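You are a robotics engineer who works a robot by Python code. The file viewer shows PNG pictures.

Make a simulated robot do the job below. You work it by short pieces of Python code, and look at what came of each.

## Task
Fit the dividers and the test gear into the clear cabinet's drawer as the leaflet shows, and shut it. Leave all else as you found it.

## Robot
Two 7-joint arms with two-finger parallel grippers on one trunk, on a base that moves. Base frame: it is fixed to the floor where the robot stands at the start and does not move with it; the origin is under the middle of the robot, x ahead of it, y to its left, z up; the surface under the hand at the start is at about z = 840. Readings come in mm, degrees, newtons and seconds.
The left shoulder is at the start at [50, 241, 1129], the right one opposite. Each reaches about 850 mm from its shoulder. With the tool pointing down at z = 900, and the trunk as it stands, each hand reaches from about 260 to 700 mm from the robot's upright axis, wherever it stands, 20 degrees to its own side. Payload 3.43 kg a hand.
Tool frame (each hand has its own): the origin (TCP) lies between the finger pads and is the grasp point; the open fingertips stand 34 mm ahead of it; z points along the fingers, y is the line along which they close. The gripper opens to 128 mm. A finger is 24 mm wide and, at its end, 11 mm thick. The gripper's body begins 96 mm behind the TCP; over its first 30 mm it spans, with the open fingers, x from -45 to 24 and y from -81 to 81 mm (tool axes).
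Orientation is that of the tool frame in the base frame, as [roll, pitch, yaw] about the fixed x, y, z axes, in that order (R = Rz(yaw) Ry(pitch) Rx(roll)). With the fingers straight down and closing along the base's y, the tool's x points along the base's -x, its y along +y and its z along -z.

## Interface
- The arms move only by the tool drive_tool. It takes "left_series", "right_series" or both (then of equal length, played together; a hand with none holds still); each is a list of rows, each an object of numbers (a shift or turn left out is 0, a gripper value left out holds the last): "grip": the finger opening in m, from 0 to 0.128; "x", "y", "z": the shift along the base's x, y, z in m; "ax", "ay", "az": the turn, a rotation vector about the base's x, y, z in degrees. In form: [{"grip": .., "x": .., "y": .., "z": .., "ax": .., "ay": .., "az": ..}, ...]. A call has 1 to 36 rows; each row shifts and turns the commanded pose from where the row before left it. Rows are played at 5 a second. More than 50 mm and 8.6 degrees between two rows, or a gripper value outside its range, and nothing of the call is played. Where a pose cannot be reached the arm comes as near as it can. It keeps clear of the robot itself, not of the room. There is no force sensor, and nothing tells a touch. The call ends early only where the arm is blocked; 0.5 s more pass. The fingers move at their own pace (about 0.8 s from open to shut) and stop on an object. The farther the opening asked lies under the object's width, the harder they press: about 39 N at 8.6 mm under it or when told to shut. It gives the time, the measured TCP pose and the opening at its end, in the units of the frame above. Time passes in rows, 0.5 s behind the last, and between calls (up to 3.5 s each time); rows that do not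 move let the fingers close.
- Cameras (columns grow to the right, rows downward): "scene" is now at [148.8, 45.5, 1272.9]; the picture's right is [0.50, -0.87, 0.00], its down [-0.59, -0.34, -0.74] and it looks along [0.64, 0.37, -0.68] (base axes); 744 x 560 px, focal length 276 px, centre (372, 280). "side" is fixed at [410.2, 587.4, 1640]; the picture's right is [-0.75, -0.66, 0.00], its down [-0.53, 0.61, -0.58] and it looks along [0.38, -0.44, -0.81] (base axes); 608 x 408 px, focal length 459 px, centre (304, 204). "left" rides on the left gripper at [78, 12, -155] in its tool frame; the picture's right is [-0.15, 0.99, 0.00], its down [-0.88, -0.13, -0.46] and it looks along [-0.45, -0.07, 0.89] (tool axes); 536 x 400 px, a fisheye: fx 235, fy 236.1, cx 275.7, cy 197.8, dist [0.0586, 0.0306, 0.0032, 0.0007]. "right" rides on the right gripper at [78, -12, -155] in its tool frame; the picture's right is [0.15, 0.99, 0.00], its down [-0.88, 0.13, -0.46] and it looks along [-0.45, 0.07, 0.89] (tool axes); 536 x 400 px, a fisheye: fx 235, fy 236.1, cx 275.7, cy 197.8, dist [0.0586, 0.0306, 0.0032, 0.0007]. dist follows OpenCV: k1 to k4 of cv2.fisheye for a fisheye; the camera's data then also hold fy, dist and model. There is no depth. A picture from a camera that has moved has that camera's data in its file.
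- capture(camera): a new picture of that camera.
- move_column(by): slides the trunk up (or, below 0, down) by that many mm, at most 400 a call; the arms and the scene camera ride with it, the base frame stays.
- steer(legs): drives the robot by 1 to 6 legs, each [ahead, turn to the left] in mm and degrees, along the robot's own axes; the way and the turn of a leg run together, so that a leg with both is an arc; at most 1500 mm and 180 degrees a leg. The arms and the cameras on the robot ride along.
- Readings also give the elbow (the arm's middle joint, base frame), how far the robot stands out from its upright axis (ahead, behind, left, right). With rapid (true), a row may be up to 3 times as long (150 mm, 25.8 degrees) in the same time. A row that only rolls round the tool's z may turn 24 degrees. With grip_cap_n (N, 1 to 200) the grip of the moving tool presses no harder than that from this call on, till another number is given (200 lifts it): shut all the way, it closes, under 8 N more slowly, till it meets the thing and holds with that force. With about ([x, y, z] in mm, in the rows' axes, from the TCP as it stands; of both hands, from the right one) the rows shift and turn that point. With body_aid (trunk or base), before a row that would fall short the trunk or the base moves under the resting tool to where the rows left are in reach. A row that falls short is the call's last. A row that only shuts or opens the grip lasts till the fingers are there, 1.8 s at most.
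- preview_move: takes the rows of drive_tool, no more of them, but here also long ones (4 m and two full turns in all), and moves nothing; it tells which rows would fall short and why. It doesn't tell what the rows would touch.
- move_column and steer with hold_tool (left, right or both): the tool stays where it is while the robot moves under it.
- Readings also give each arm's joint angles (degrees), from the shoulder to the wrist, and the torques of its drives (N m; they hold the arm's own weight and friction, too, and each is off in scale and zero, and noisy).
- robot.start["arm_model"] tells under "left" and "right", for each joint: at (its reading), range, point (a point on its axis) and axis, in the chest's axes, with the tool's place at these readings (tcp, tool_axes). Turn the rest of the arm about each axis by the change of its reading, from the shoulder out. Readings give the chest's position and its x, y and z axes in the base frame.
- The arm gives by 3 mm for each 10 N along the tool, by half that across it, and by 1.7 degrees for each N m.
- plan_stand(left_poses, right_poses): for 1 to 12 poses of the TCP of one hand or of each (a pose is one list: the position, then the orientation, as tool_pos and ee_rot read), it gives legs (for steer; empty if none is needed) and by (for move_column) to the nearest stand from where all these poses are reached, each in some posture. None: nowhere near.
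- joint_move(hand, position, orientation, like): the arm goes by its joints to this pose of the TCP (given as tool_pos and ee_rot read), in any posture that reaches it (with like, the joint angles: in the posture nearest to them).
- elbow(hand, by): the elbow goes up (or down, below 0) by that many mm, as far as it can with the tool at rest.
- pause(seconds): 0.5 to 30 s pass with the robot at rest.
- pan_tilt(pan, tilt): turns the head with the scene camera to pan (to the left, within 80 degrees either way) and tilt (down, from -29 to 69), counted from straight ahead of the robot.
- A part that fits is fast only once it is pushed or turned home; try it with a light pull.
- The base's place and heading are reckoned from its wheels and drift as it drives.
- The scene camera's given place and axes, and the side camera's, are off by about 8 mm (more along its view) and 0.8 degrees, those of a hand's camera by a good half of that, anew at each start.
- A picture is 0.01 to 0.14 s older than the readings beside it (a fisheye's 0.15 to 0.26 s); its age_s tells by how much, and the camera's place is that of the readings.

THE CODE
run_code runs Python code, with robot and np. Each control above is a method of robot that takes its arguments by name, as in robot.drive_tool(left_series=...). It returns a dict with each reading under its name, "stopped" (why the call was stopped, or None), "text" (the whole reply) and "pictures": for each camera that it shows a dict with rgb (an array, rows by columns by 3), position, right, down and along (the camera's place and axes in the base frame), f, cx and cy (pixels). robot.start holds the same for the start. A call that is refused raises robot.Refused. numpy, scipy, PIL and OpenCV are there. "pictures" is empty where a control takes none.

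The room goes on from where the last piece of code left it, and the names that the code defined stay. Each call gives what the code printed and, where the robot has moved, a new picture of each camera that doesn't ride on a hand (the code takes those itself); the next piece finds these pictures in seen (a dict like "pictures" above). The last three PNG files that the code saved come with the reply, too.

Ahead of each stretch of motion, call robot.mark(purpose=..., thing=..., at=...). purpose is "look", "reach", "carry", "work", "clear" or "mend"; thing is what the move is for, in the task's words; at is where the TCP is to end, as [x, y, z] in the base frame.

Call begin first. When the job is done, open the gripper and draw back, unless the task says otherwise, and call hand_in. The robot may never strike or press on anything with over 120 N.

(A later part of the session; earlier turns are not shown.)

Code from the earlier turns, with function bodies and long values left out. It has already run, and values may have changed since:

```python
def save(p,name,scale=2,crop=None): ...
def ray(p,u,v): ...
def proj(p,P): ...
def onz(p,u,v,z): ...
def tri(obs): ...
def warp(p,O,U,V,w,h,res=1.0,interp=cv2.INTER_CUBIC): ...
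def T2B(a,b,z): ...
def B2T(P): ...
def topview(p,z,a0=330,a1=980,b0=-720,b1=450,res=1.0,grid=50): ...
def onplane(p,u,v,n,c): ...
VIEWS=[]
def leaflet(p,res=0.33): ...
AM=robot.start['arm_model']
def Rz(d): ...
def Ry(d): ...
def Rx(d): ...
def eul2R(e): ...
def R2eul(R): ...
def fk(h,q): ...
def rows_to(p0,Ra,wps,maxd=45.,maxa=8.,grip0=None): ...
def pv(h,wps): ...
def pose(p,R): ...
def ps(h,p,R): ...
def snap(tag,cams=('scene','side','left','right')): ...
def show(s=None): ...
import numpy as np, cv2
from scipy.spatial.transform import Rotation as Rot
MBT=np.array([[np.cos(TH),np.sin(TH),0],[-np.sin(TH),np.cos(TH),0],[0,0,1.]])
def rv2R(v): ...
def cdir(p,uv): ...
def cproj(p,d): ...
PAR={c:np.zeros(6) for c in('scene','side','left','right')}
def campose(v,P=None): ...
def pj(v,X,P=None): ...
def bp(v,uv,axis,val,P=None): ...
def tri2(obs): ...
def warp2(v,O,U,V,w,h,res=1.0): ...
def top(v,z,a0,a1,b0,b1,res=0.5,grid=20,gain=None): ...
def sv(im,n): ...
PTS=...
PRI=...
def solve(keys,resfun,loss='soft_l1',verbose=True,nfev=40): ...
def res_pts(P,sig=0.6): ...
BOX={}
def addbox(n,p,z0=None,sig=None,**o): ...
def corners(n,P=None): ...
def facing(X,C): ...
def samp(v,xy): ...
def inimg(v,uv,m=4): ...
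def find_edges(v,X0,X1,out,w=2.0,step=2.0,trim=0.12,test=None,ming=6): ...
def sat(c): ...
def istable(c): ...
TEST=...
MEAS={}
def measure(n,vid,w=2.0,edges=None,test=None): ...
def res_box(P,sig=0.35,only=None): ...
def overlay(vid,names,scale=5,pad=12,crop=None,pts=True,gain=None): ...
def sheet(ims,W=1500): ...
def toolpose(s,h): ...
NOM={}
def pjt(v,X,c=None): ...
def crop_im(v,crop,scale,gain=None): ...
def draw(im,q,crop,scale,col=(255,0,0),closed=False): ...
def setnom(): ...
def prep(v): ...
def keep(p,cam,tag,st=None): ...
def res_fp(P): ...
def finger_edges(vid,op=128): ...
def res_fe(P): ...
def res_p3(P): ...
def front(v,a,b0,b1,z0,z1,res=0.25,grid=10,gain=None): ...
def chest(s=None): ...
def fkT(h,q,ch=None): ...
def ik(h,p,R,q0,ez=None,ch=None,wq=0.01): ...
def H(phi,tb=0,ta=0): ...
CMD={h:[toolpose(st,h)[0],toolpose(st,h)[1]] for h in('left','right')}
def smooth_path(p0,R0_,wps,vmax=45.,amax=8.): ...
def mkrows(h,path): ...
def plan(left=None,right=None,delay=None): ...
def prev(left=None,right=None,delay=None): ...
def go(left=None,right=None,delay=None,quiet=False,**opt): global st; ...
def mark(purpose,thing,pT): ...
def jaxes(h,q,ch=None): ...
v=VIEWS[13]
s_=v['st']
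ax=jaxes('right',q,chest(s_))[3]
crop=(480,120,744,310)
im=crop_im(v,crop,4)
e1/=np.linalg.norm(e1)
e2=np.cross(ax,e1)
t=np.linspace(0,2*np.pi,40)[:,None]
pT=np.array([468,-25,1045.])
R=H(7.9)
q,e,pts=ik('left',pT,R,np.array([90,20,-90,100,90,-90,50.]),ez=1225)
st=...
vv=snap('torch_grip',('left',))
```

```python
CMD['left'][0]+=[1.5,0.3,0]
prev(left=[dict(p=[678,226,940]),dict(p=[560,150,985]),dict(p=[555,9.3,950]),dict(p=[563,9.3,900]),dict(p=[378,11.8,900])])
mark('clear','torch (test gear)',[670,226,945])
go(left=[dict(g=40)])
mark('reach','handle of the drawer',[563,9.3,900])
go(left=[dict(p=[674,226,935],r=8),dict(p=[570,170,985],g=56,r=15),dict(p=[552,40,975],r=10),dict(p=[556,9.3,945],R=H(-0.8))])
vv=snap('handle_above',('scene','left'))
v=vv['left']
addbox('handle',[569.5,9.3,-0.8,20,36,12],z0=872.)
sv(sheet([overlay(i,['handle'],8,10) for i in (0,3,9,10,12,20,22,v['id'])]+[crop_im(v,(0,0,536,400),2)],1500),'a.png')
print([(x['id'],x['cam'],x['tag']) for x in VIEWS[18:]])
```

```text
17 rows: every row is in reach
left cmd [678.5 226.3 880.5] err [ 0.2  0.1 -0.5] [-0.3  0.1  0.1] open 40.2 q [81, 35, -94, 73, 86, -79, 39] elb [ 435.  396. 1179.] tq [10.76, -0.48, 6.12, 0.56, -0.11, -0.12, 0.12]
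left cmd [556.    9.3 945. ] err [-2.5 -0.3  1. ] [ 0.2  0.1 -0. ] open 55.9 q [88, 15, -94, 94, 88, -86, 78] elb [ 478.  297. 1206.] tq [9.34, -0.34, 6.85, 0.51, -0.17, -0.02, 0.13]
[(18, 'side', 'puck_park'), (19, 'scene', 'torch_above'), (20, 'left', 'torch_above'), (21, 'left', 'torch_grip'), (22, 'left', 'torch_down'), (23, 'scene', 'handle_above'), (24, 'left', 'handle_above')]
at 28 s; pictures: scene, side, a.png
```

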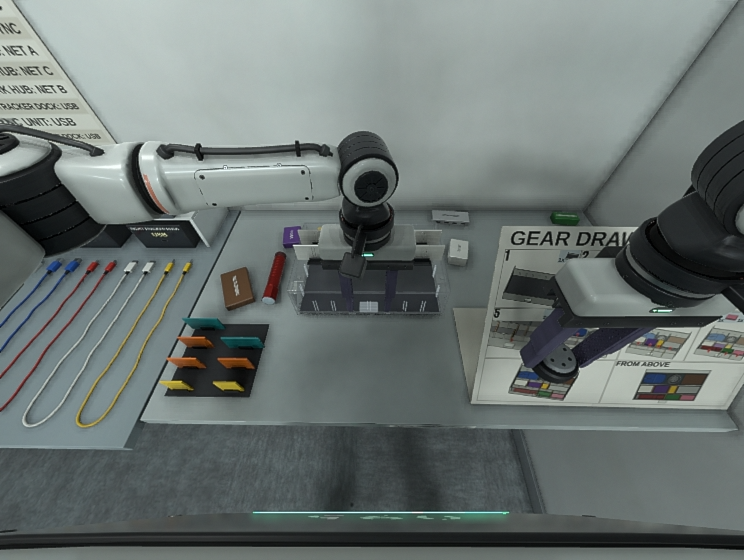

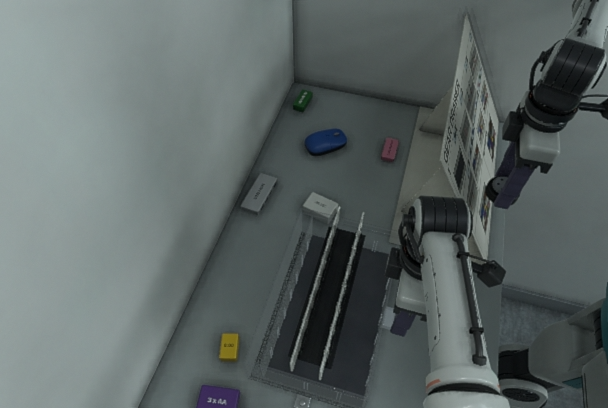

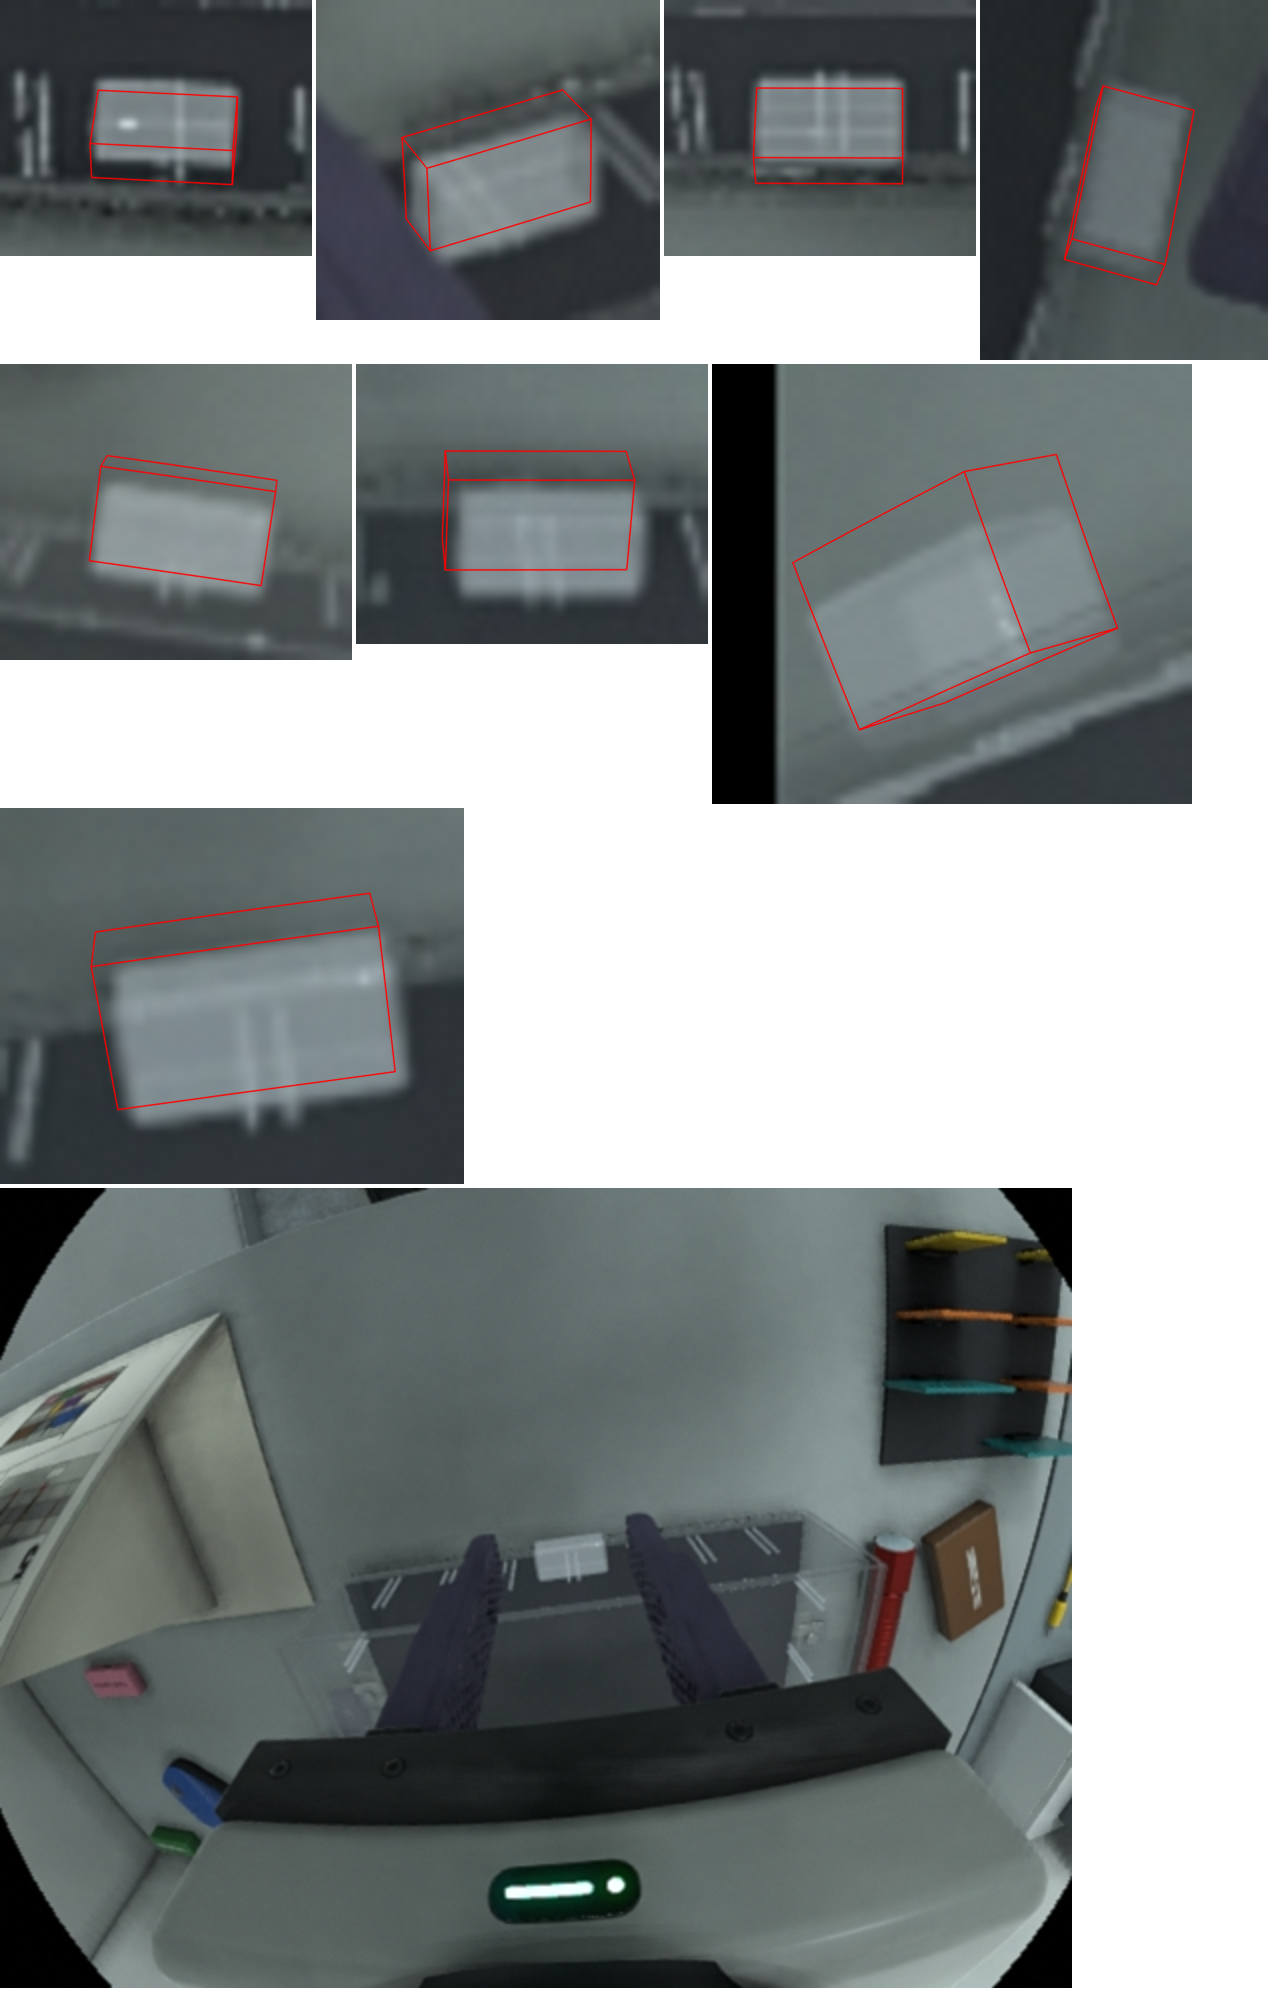

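```python
def gn(keys,blocks,iters=6,verbose=True,c=2.0):
    keys=[k for k in keys if any(k in b[0] for b in blocks)]
    off={};n=0
    for k in keys: off[k]=n; n+=len(PAR[k])
    for it in range(iters):
        Hh=np.zeros((n,n));g=np.zeros(n)
        for deps,fn in blocks:
            ks=[k for k in deps if k in off]
            if not ks: continue
            r=fn(PAR)
            if len(r)==0: continue
            idx=[];J=[]
            for k in ks:
                for j in range(len(PAR[k])):
                    x=PAR[k].astype(float).copy(); x[j]+=1e-4; old=PAR[k]; PAR[k]=x
                    J.append((fn(PAR)-r)/1e-4); PAR[k]=old; idx.append(off[k]+j)
            J=np.array(J).T; w=1/(1+(r/c)**2)
            Hh[np.ix_(idx,idx)]+=J.T@(J*w[:,None]); g[idx]+=J.T@(w*r)
        for k in keys:
            sl=slice(off[k],off[k]+len(PAR[k]))
            if k in PRI: Hh[sl,sl]+=np.diag(1/PRI[k][1]**2); g[sl]+=(PAR[k]-PRI[k][0])/PRI[k][1]**2
            else: Hh[sl,sl]+=np.eye(len(PAR[k]))*1e-6
        dx=-np.linalg.solve(Hh,g)
        for k in keys: PAR[k]=PAR[k]+dx[off[k]:off[k]+len(PAR[k])]
        if abs(dx).max()<0.01: break
    sd_=np.sqrt(np.diag(np.linalg.inv(Hh)))
    if verbose:
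        for k in keys:
            if not(k[0]=='v' and k[1].isdigit()) and (verbose is True or k in verbose): print(k,np.round(PAR[k],2).tolist(),'+-',np.round(sd_[off[k]:off[k]+len(PAR[k])],2).tolist())
def vdeps(vid):
    v=VIEWS[vid]; return [v['cam']]+(['v%d'%vid,'stand%d'%v['stand']] if v['cam']!='side' else [])
PAR['eb']=np.zeros(1); PRI['eb']=(np.zeros(1),np.array([0.3]))
def blk_box(n,vid,sig=0.3):
    L_=MEAS[(n,vid)]; v=VIEWS[vid]
    I=np.concatenate([[i]*len(d) for i,j,uv,d in L_]).astype(int);Jx=np.concatenate([[j]*len(d) for i,j,uv,d in L_]).astype(int);D=np.concatenate([d for i,j,uv,d in L_])
    W=np.concatenate([[v['f']/sig/max(1,(len(d)/6)**.5)]*len(d) for i,j,uv,d in L_])
    def fn(P):
        C,R=campose(v,P); X=(corners(n,P)-C)@R; nn=np.cross(X[I],X[Jx]); nn/=np.linalg.norm(nn,axis=1,keepdims=True)
        return (D*nn).sum(1)*W
    z0=BOX[n]['z0']; return (vdeps(vid)+[n]+BOX[n].get('deps',[])+(['zt'] if z0 is None else [z0] if isinstance(z0,str) else []),fn)
EXTRA=[]
def allblocks(only=None,views=None):
    b=[blk_box(n,i) for (n,i),L_ in MEAS.items() if L_ and (only is None or n in only) and (views is None or i in views)]
    if only is None and views is None:
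        b+=[(['left','right','fw'],lambda P:np.concatenate(res_fp(P)+res_fe(P)))]
        for n in('puck','green','hub'):
            for i,uv in PTS[n].items(): b.append((vdeps(i)+['p_'+n],lambda P,n=n,i=i,uv=uv:(pj(VIEWS[i],P['p_'+n],P)-(np.array(uv)-.5))/0.8))
        b+=EXTRA
    return b
def vkeys(): return [k for k in PAR if k[0]=='v' and k[1].isdigit()]
for k in vkeys(): PRI[k]=(np.zeros(6),np.array([1,1,1,.15,.15,.15]))
PAR['zd']=np.array([841.5]);PRI['zd']=(np.array([841.5]),np.array([3.]))
PAR['zh']=np.array([880.]);PRI['zh']=(np.array([880.]),np.array([10.]))
addbox('handle',[572,10,-0.8,18,36,8],z0='zh',sig=[5,5,.3,5,3,6])
TEST['handle']=lambda i,o:i.mean()>o.mean()*1.12
notc=lambda o:sat(o)<0.25
TEST['T']=lambda i,o:i[1]>i[0]*1.35 and i[2]>i[0]*1.25 and notc(o)
TEST['O']=lambda i,o:i[0]>i[1]*1.25 and i[0]>i[2]*1.5 and notc(o)
TEST['Y']=lambda i,o:i[1]>i[2]*1.4 and i[0]>i[2]*1.4 and i[0]<i[1]*1.25 and notc(o)
DIV={'T1':(510,252,71),'T2':(557,331,71),'O1':(465,253,50),'O2':(466,332,50),'O3':(511.5,332,50),'Y1':(424,254,38),'Y2':(425,333,38)}
for n,(a,b,l_) in DIV.items(): addbox(n,[a,b,-1,3,l_,39],z0='zd',sig=[6,6,1,1,5,3],t=n[0])
for i in (13,14,15,16,19,20,22,23,24):
    measure('mat',i,2); measure('drive',i,2) if i in(13,16,19,22,23,24) else 0
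gn(vkeys(),allblocks(),verbose=False)
sv(sheet([overlay(i,list(DIV),5,6) for i in (2,11,14,20,24,23)]),'a.png')
```

```text
at 28 s; pictures: a.png
```

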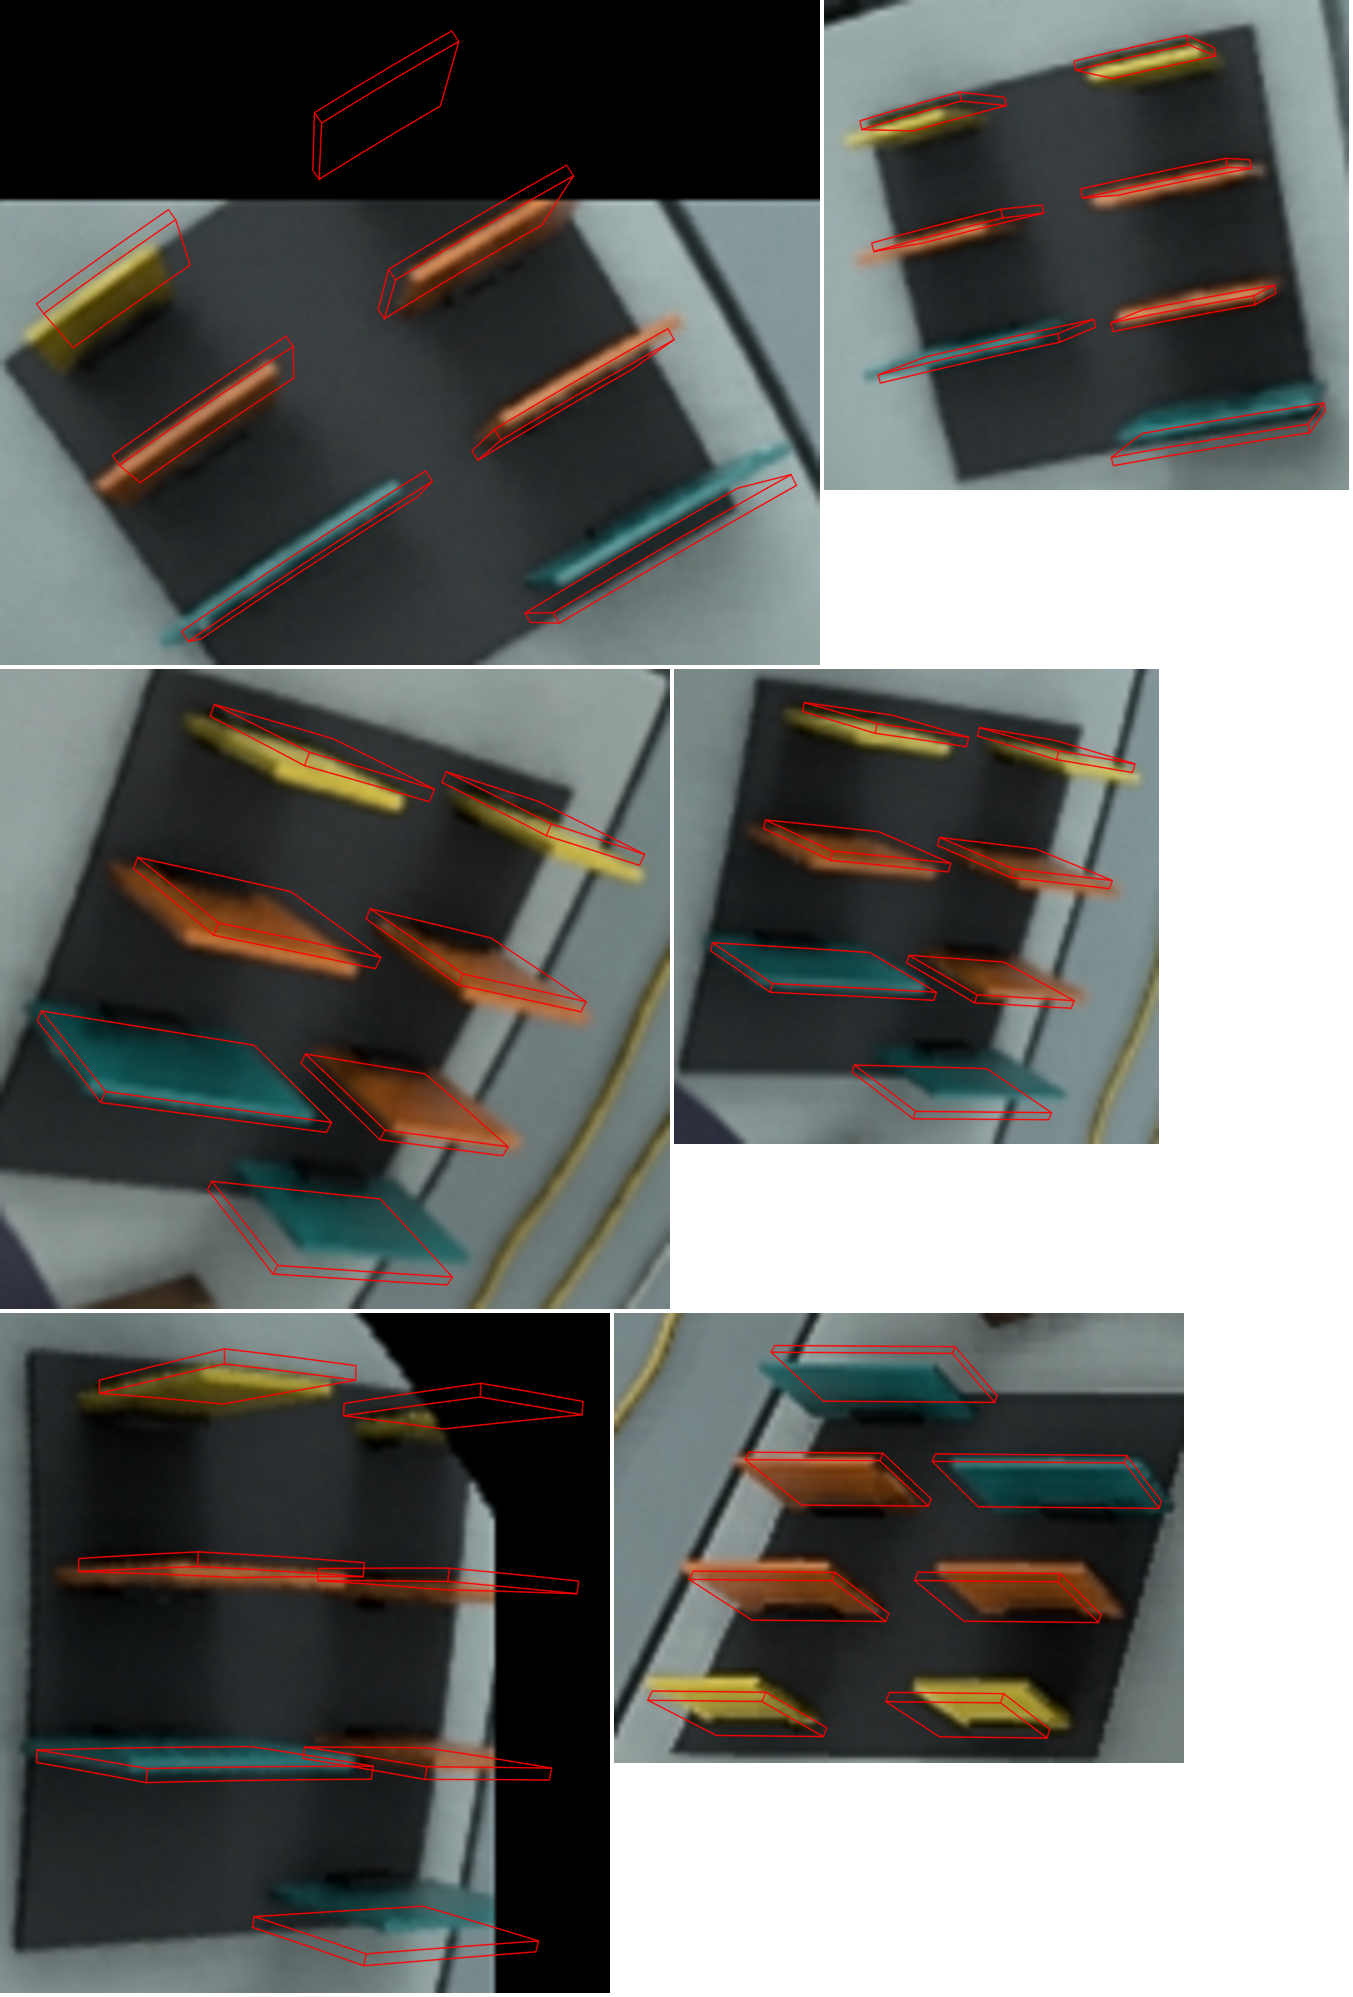

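```python
DIV={'T1':(507.8,246.5,70),'T2':(549.3,335,70),'O1':(467.8,247,50),'O2':(469.3,336,50),'O3':(509.3,335.5,50),'Y1':(427.8,247.5,38),'Y2':(429.3,336.5,38)}
for n,(a,b,l_) in DIV.items(): addbox(n,[a,b,-1,2.6,l_,39],z0='zd',sig=[6,6,.5,1,5,3],t=n[0])
DV=[0,2,3,4,5,7,8,9,11,12,13,14,16,19,20,23,24]
base_keys=['scene','side','left','right','fw','stand0','zt','zd','zh','mat','drive','purple','yellow','white','p_puck','p_green','p_hub','handle']
for it in range(3):
    for n in DIV:
        for i in DV: measure(n,i,1.5)
    for i in (0,3,9,10,12,16,18,20,22,23,24): measure('handle',i,2.5 if it<2 else 1.5)
    for i in (13,14,15,16,19,20,22,23,24): measure('mat',i,1.5)
    gn(base_keys+list(DIV)+vkeys(),allblocks(),verbose=it==2)
def truetool(v):
    h=v['cam']; C,R=campose(v); c=PAR[h]; Ct=NOM[h][0]+NOM[h][1]@c[:3]; Rt=NOM[h][1]@rv2R(np.radians(c[3:]))
    Rw=R@Rt.T; return C-Rw@Ct,Rw
def report(ids):
    for i in ids:
        v=VIEWS[i]
        if v['cam'] in NOM:
            p,R=truetool(v); pr,Rr_=toolpose(v['st'],v['cam']); Rc=np.stack([v['right'],v['down'],v['along']],1); Rc=MBT@Rc@NOM[v['cam']][1].T; pc=MBT@np.array(v['position'])-Rc@NOM[v['cam']][0]
            print(i,v['tag'],np.round(p,1),'-read',np.round(p-pr,1),'-camread',np.round(p-pc,1),'rot-read',np.round(Rot.from_matrix(R@Rr_.T).as_rotvec(degrees=True),2))
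report(range(len(VIEWS)))
sv(sheet([overlay(i,list(DIV),5,6) for i in (14,24)]+[overlay(i,['handle'],6,6) for i in (0,9,12,20,22,24)]),'a.png')
```

```text
scene [-1.69, -0.01, 6.46, -0.09, -0.3, 0.41] +- [0.89, 0.86, 0.8, 0.09, 0.1, 0.08]
side [-6.55, 0.21, 6.23, 0.52, -0.03, -0.56] +- [5.85, 2.74, 1.3, 0.18, 0.38, 0.15]
left [-3.72, -0.71, -2.43, -0.11, -0.35, 0.09] +- [0.34, 0.34, 0.3, 0.09, 0.09, 0.07]
right [3.19, -1.47, -4.1, -0.18, -0.12, 0.14] +- [0.36, 0.36, 0.3, 0.09, 0.09, 0.07]
fw [11.41, 11.88] +- [0.16, 0.34]
stand0 [0.66, 2.45, 0.06] +- [0.6, 0.65, 0.07]
zt [837.61] +- [0.72]
zd [842.77] +- [0.72]
zh [874.94] +- [0.72]
mat [488.59, 291.7, -0.87, 143.74, 149.86, 1.5] +- [0.5, 0.53, 0.1, 0.27, 0.31, 0.24]
drive [648.47, 306.14, 24.83, 99.24, 57.74, 14.94] +- [0.6, 0.56, 0.12, 0.28, 0.16, 0.27]
purple [811.89, 211.43, 8.48, 60.73, 43.15, 17.62] +- [0.83, 0.6, 0.32, 0.47, 0.29, 0.59]
yellow [826.22, 123.09, 15.38, 26.7, 42.15, 20.0] +- [0.85, 0.62, 0.69, 0.5, 0.39, 0.79]
white [749.31, -207.18, -14.46, 60.97, 40.4, 24.59] +- [0.96, 0.91, 0.48, 1.16, 0.48, 0.91]
p_puck [470.29, 65.77, 860.88] +- [0.73, 0.7, 1.25]
p_green [873.67, -516.43, 858.99] +- [3.12, 4.35, 3.5]
p_hub [884.59, -209.44, 855.78] +- [2.49, 2.63, 3.17]
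handle [572.82, 10.07, -0.87, 17.18, 35.66, 11.95] +- [0.52, 0.46, 0.2, 0.13, 0.16, 0.23]
T1 [507.65, 246.16, -1.02, 3.38, 68.81, 37.49] +- [0.47, 0.49, 0.15, 0.13, 0.31, 0.3]
T2 [549.12, 335.51, -1.23, 3.52, 67.64, 35.73] +- [0.54, 0.58, 0.17, 0.15, 0.42, 0.3]
O1 [467.49, 246.78, -0.98, 2.96, 50.77, 38.42] +- [0.46, 0.5, 0.16, 0.12, 0.32, 0.32]
O2 [468.93, 336.88, -1.06, 3.4, 48.68, 36.56] +- [0.52, 0.6, 0.19, 0.14, 0.53, 0.37]
O3 [509.05, 336.16, -0.96, 3.05, 49.76, 36.94] +- [0.52, 0.59, 0.19, 0.14, 0.41, 0.34]
Y1 [427.57, 247.85, -0.87, 2.62, 37.41, 38.7] +- [0.47, 0.51, 0.18, 0.11, 0.26, 0.35]
Y2 [428.98, 337.34, -1.19, 2.56, 37.8, 38.55] +- [0.53, 0.64, 0.26, 0.16, 0.64, 0.5]
2 start [ 590.7  201.2 1028.7] -read [ 1.2  3.6 -0.4] -camread [-0.4  2.8 -0.6] rot-read [-0.02 -0.06  0.14]
3 start [ 412.4 -154.7 1017.8] -read [ 0.8  1.9 -0.6] -camread [1.4 1.6 0.1] rot-read [-0.08 -0.02 -0.08]
7 up [ 590.9  201.8 1117.7] -read [ 1.   2.7 -0.5] -camread [1.9 2.  0.1] rot-read [-0.07 -0.08  0.16]
8 up [ 412.5 -154.9 1107.1] -read [0.9 2.2 0.3] -camread [ 0.7  2.6 -0.1] rot-read [ 0.02 -0.    0.07]
11 standA [ 566.8  434.  1118.7] -read [-0.2  0.4  0.4] -camread [-0.2  2.1 -0.1] rot-read [ 0.01 -0.1   0.02]
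12 standA [ 561.4   35.3 1108. ] -read [-0.7  0.5  0.6] -camread [-1.   0.3  0.3] rot-read [0.18 0.   0.08]
14 puck_above [472.8  67.8 936.2] -read [ 0.3 -0.1  1.1] -camread [ 0.2 -1.2  0. ] rot-read [-0.16 -0.07  0.09]
15 puck_grip [471.1  65.5 882.3] -read [ 0.3 -0.7 -0.5] -camread [ 0.9 -0.2 -1. ] rot-read [-0.11 -0.01  0.03]
17 puck_park [ 424.6 -248.7  985.8] -read [-0.6  0.1  0.7] -camread [ 0.6 -0.1 -0.7] rot-read [0.05 0.01 0.11]
20 torch_above [ 467.9  -25.2 1044.1] -read [-0.8 -0.8 -0.9] -camread [-0.4 -0.2 -1.9] rot-read [-0.42  0.15 -0.01]
21 torch_grip [468.2 -37.5 880. ] -read [-0.6 -0.2  0.2] -camread [ 0.6  0.2 -0.2] rot-read [-0.02 -0.    0.04]
22 torch_down [677.6 226.8 881.3] -read [-1.2  0.4  1.3] -camread [-0.7 -1.6  0.9] rot-read [0.13 0.11 0.05]
24 handle_above [554.5   8.2 946.9] -read [ 0.9 -0.9  0.9] -camread [-0.2 -0.6  0.9] rot-read [0.11 0.01 0.03]
at 28 s; pictures: a.png
```

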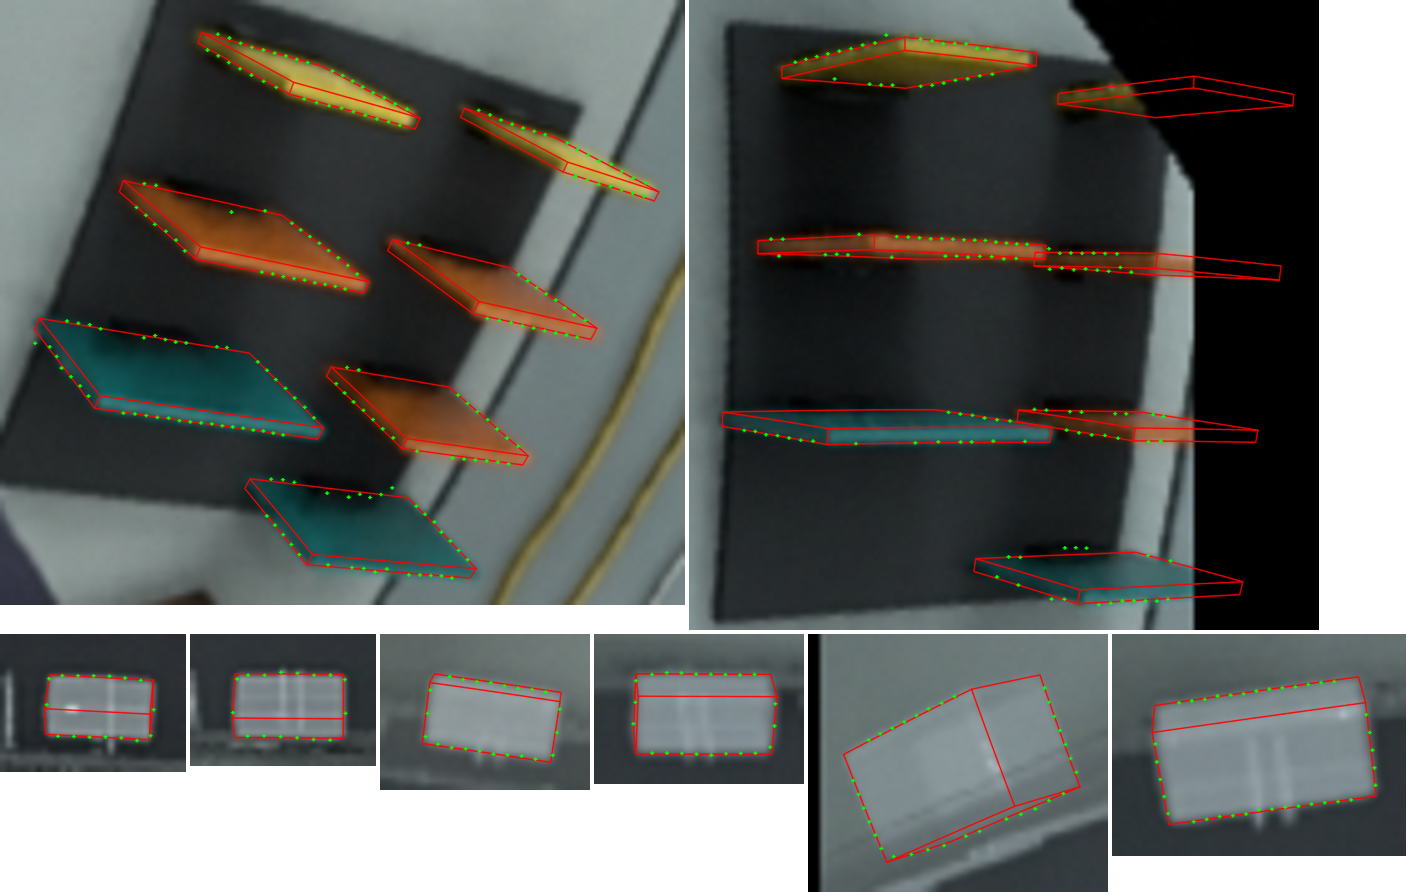

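```python
YAW=-0.87
ea=np.array([np.cos(np.radians(YAW)),np.sin(np.radians(YAW)),0]); eb=np.array([-ea[1],ea[0],0])
p0=np.array([566.5,10.3,902])
go(left=[dict(p=p0+[0,0,14],R=H(YAW),v=20),dict(p=p0,v=10),dict(g=20)],grip_cap_n=18)
vv=snap('handle_grip',('left',))
if 32<st['left_opening']<39:
    mark('work','pull the drawer open',p0-ea*170)
    go(left=[dict(p=p0-ea*10,v=10),dict(p=p0-ea*150,v=24),dict(p=p0-ea*170,v=7)])
    vv2=snap('drawer170',('left','scene','side','right'))
    sv(sheet([crop_im(vv['left'],(180,100,380,260),3),crop_im(vv2['left'],(0,0,536,400),2)],1800),'a.png')
```

```text
left cmd [566.5  10.3 902. ] err [-1.5  0.1  0.4] [ 0.1   0.2  -0.03] open 35.8 q [83, 14, -96, 90, 84, -82, 76] elb [ 477.  294. 1179.] tq [9.88, -1.47, 6.85, 0.52, -0.11, -0.11, 0.11]
left cmd [396.5  12.9 902. ] err [-0.5 -0.5 -0.2] [-0.   -0.2   0.07] open 35.8 q [82, 15, -100, 123, 76, -85, 108] elb [ 475.  300. 1173.] tq [7.14, -2.09, 7.23, 2.58, 0.1, 0.71, 0.17]
at 33 s; pictures: scene, side, a.png
```

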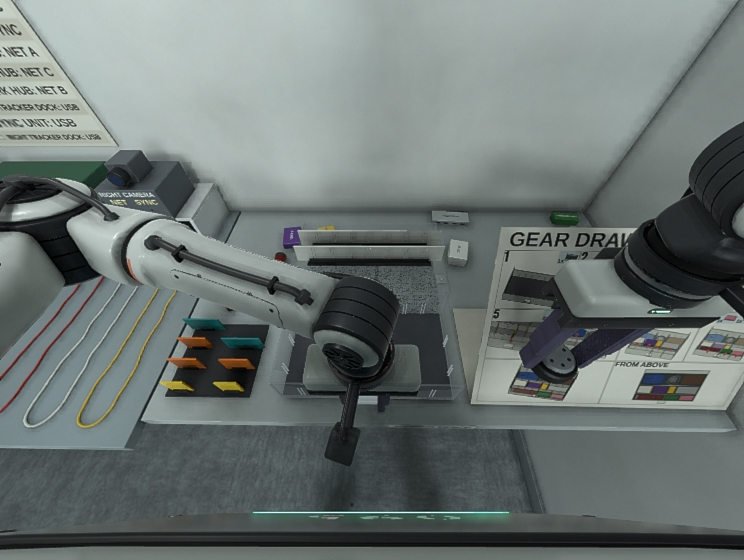

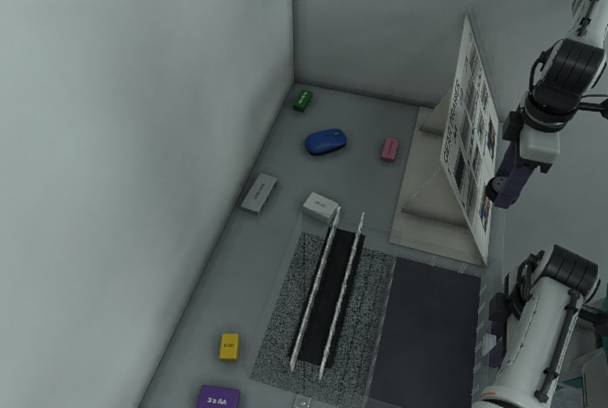

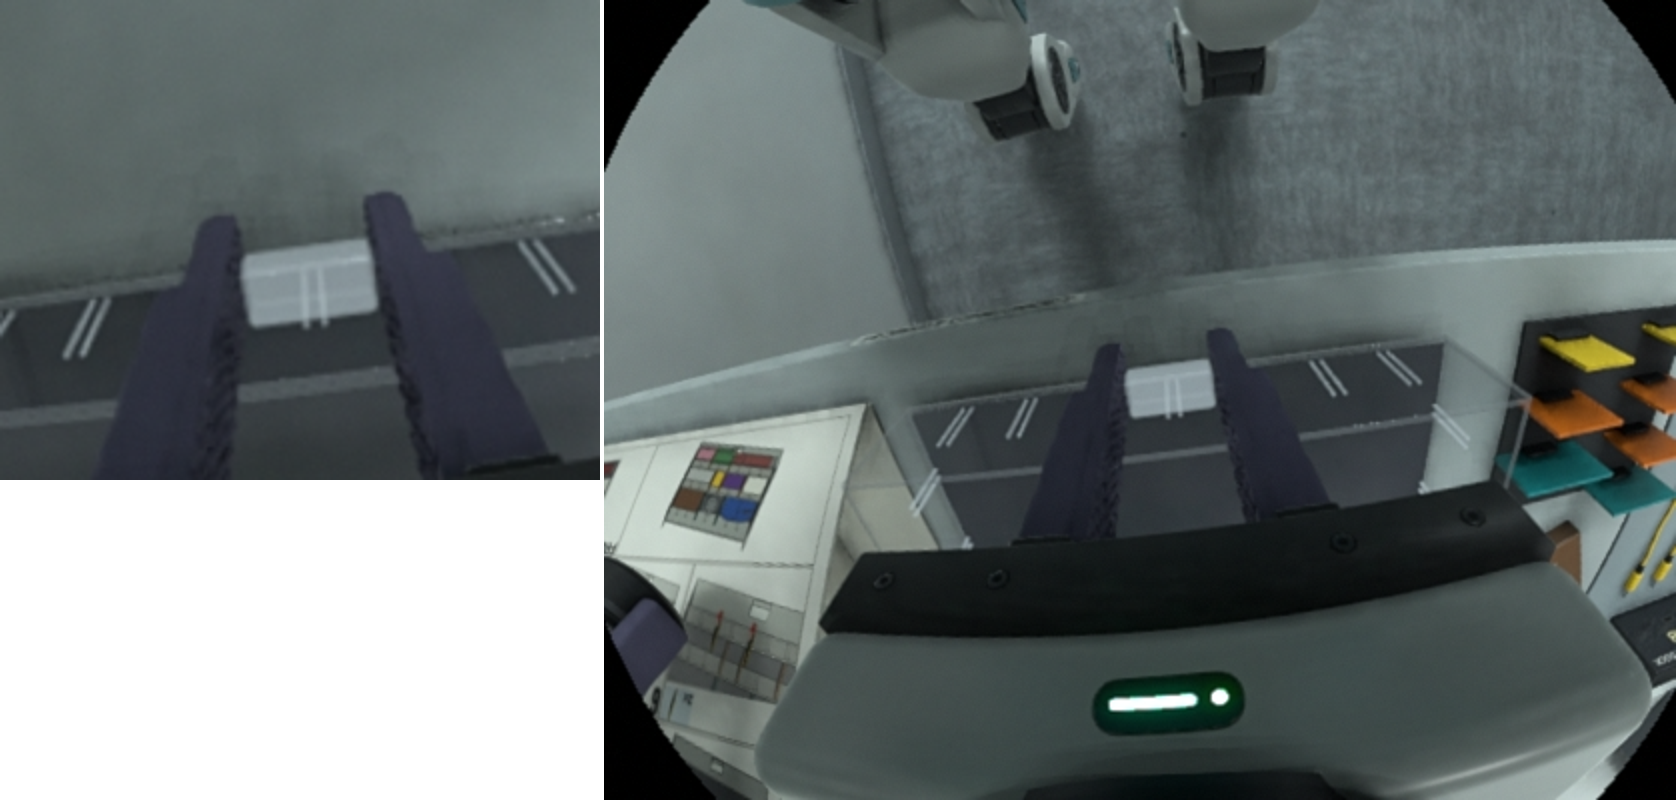

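```python
def wrench(h,s=None,tq0=None):
    s=s or st; q=s[h+'_joint angles']; ch=chest(s); p,R,pts=fkT(h,q,ch); ax=jaxes(h,q,ch)
    tip=p+R[:,2]*30
    J=np.array([np.r_[np.cross(ax[i],(tip-pts[i])/1000),ax[i]] for i in range(7)])
    return J
def force(h,s1,s0):
    """force that the hand exerts at the fingertips, from the torque change between two readings"""
    J=wrench(h,s1); d=np.array(s1[h+'_joint torques'])-np.array(s0[h+'_joint torques']); w=1/np.array([.6,.6,.4,.3,.05,.05,.05])
    M=np.vstack([J*w[:,None],np.diag([0,0,0,1/.03,1/.03,1/.1])[3:]]); return np.linalg.lstsq(M,np.r_[d*w,0,0,0],rcond=None)[0]
s0=st
print(np.round(wrench('left'),2))
for d in (176,181):
    mark('work','pull the drawer open',p0-ea*d)
    go(left=[dict(p=p0-ea*d,v=4)]); f=force('left',st,s0); print(d,np.round(f,1))
    if abs(f[0])>4: break
vv2=snap('drawer_open',('left','scene','side','right'))
sv(sheet([crop_im(vv2['left'],(180,100,380,260),3),top(vv2['side'],900,380,640,-190,190,0.35,gain=(10,140))],1800),'a.png')
```

```text
[[ 0.35  0.    0.22  0.   -1.    0.  ]
 [ 0.22  0.27 -0.03  0.15  0.    0.99]
 [ 0.12 -0.3   0.27 -0.95 -0.27  0.14]
 [-0.33  0.02  0.07 -0.19  0.16 -0.97]
 [-0.25  0.09 -0.    0.32  0.94  0.09]
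 [-0.09 -0.25 -0.   -0.95  0.32 -0.  ]
 [ 0.    0.    0.   -0.    0.    1.  ]]
left cmd [390.5  13.  902. ] err [-1.  -1.   0.3] [-0.   -0.2   0.07] open 35.8 q [81, 15, -100, 124, 76, -85, 110] elb [ 473.  300. 1170.] tq [7.2, -1.59, 7.26, 2.57, 0.04, 0.91, 0.08]
176 [-0.  -0.7 -0.6 -0.   0.  -0.1]
left cmd [385.5  13.  902. ] err [ 3.5 -1.1  0.3] [-0.   -0.3  -0.03] open 35.8 q [81, 15, -100, 124, 76, -85, 110] elb [ 476.  303. 1170.] tq [5.75, -3.45, 6.37, 5.3, 1.33, 1.42, 0.2]
181 [-5.4 -0.8  0.5 -0.  -0.   0. ]
at 34 s; pictures: scene, side, a.png
```

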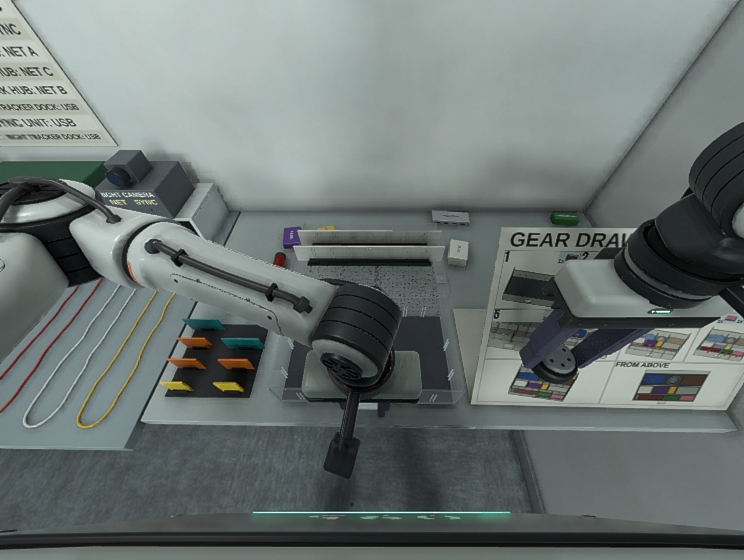

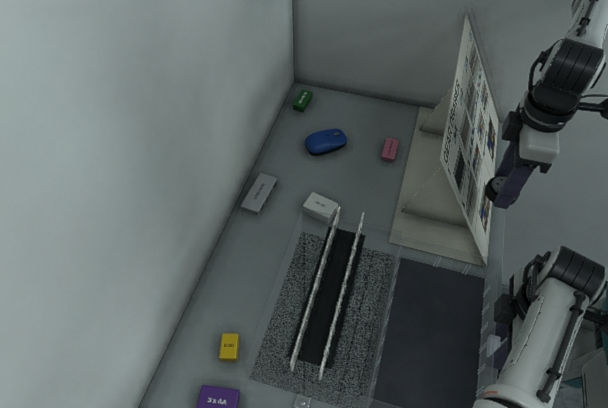

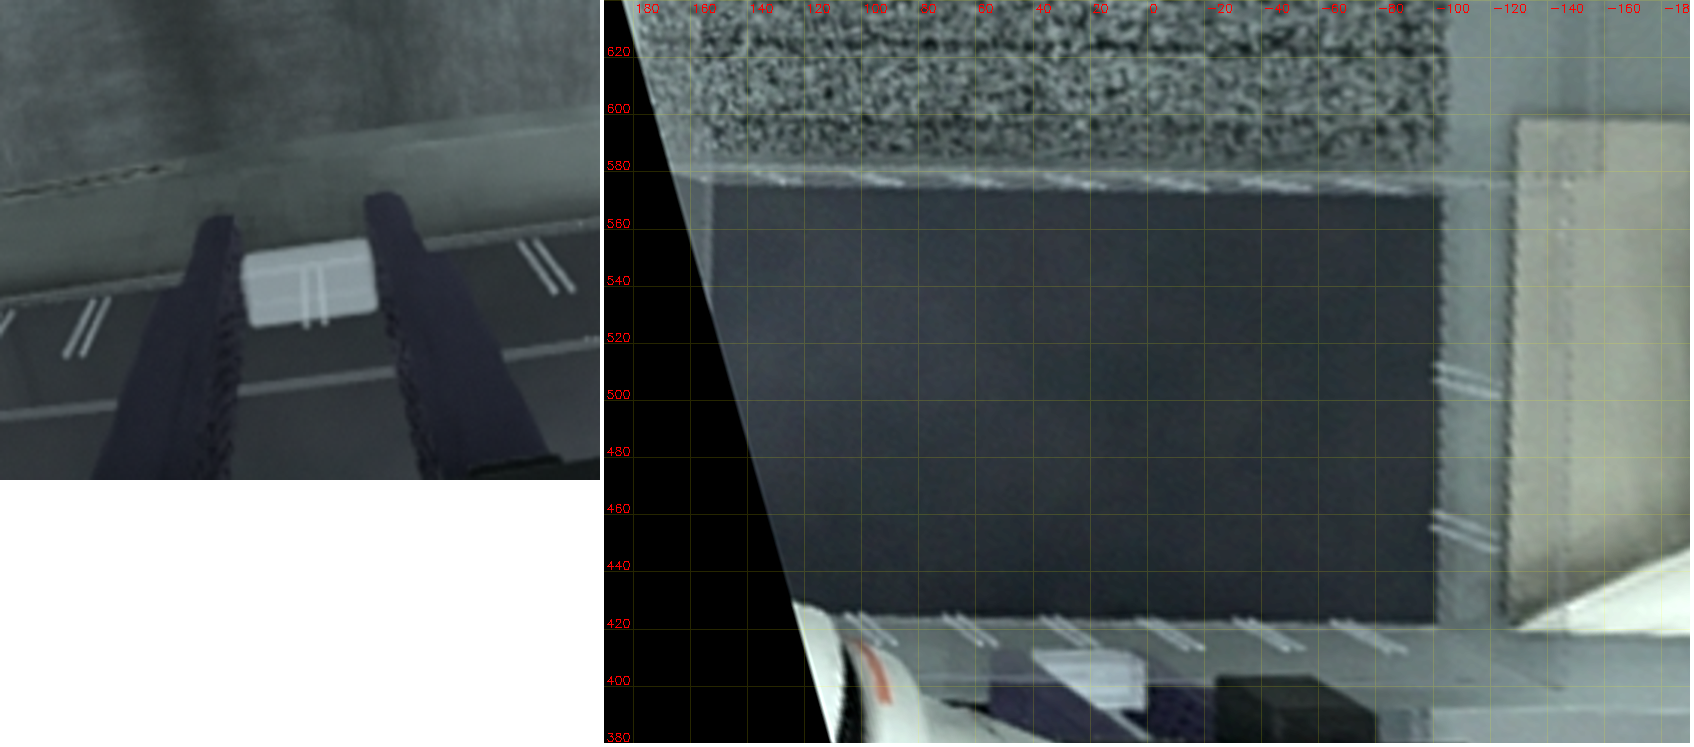

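```python
PAR['zl']=np.array([921.]);PRI['zl']=(np.array([921.]),np.array([3.]))
addbox('L1',[661,8.5,-0.87,3,287,39],z0='zl',sig=[5,5,.3,1,5,2],t='L'); addbox('L2',[706,8,-0.87,3,287,39],z0='zl',sig=[5,5,.3,1,5,2],t='L')
mark('clear','handle of the drawer',[389,13,950])
go(left=[dict(p=p0-ea*177.5,g=50)])
mark('reach','first long divider',[661,26,985])
go(left=[dict(p=[387,13,950],r=10),dict(p=[430,18,1020],R=H(-20),r=15),dict(p=[640,26,1035],R=H(-85),g=24,r=5),dict(p=[661,26,1018],R=H(-90+YAW),v=12)])
vv=snap('L1_above',('left','scene','side','right'))
v=vv['left']
sv(sheet([overlay(v['id'],['L1','L2'],3,crop=(0,0,536,300))]),'a.png')
sv(sheet([overlay(22,['L1','L2'],4,crop=(0,190,180,330)),overlay(16,['L1','L2'],5),overlay(18,['L1','L2'],4)],1600),'b.png')
```

```text
left cmd [389.  13. 902.] err [-1.5 -0.9 -0.4] [-0.1   0.1   0.07] open 49.7 q [81, 15, -100, 124, 76, -85, 110] elb [ 472.  300. 1169.] tq [7.26, -1.2, 5.69, 1.46, -0.17, -0.02, 0.1]
left cmd [ 661.   26. 1018.] err [-0.5 -0.3 -0.5] [0.1  0.2  0.17] open 23.8 q [92, 9, -86, 66, 90, -95, -33] elb [ 484.  268. 1230.] tq [11.64, -0.17, 6.25, 0.46, -0.15, -0.09, 0.16]
at 40 s; pictures: scene, side, a.png, b.png
```

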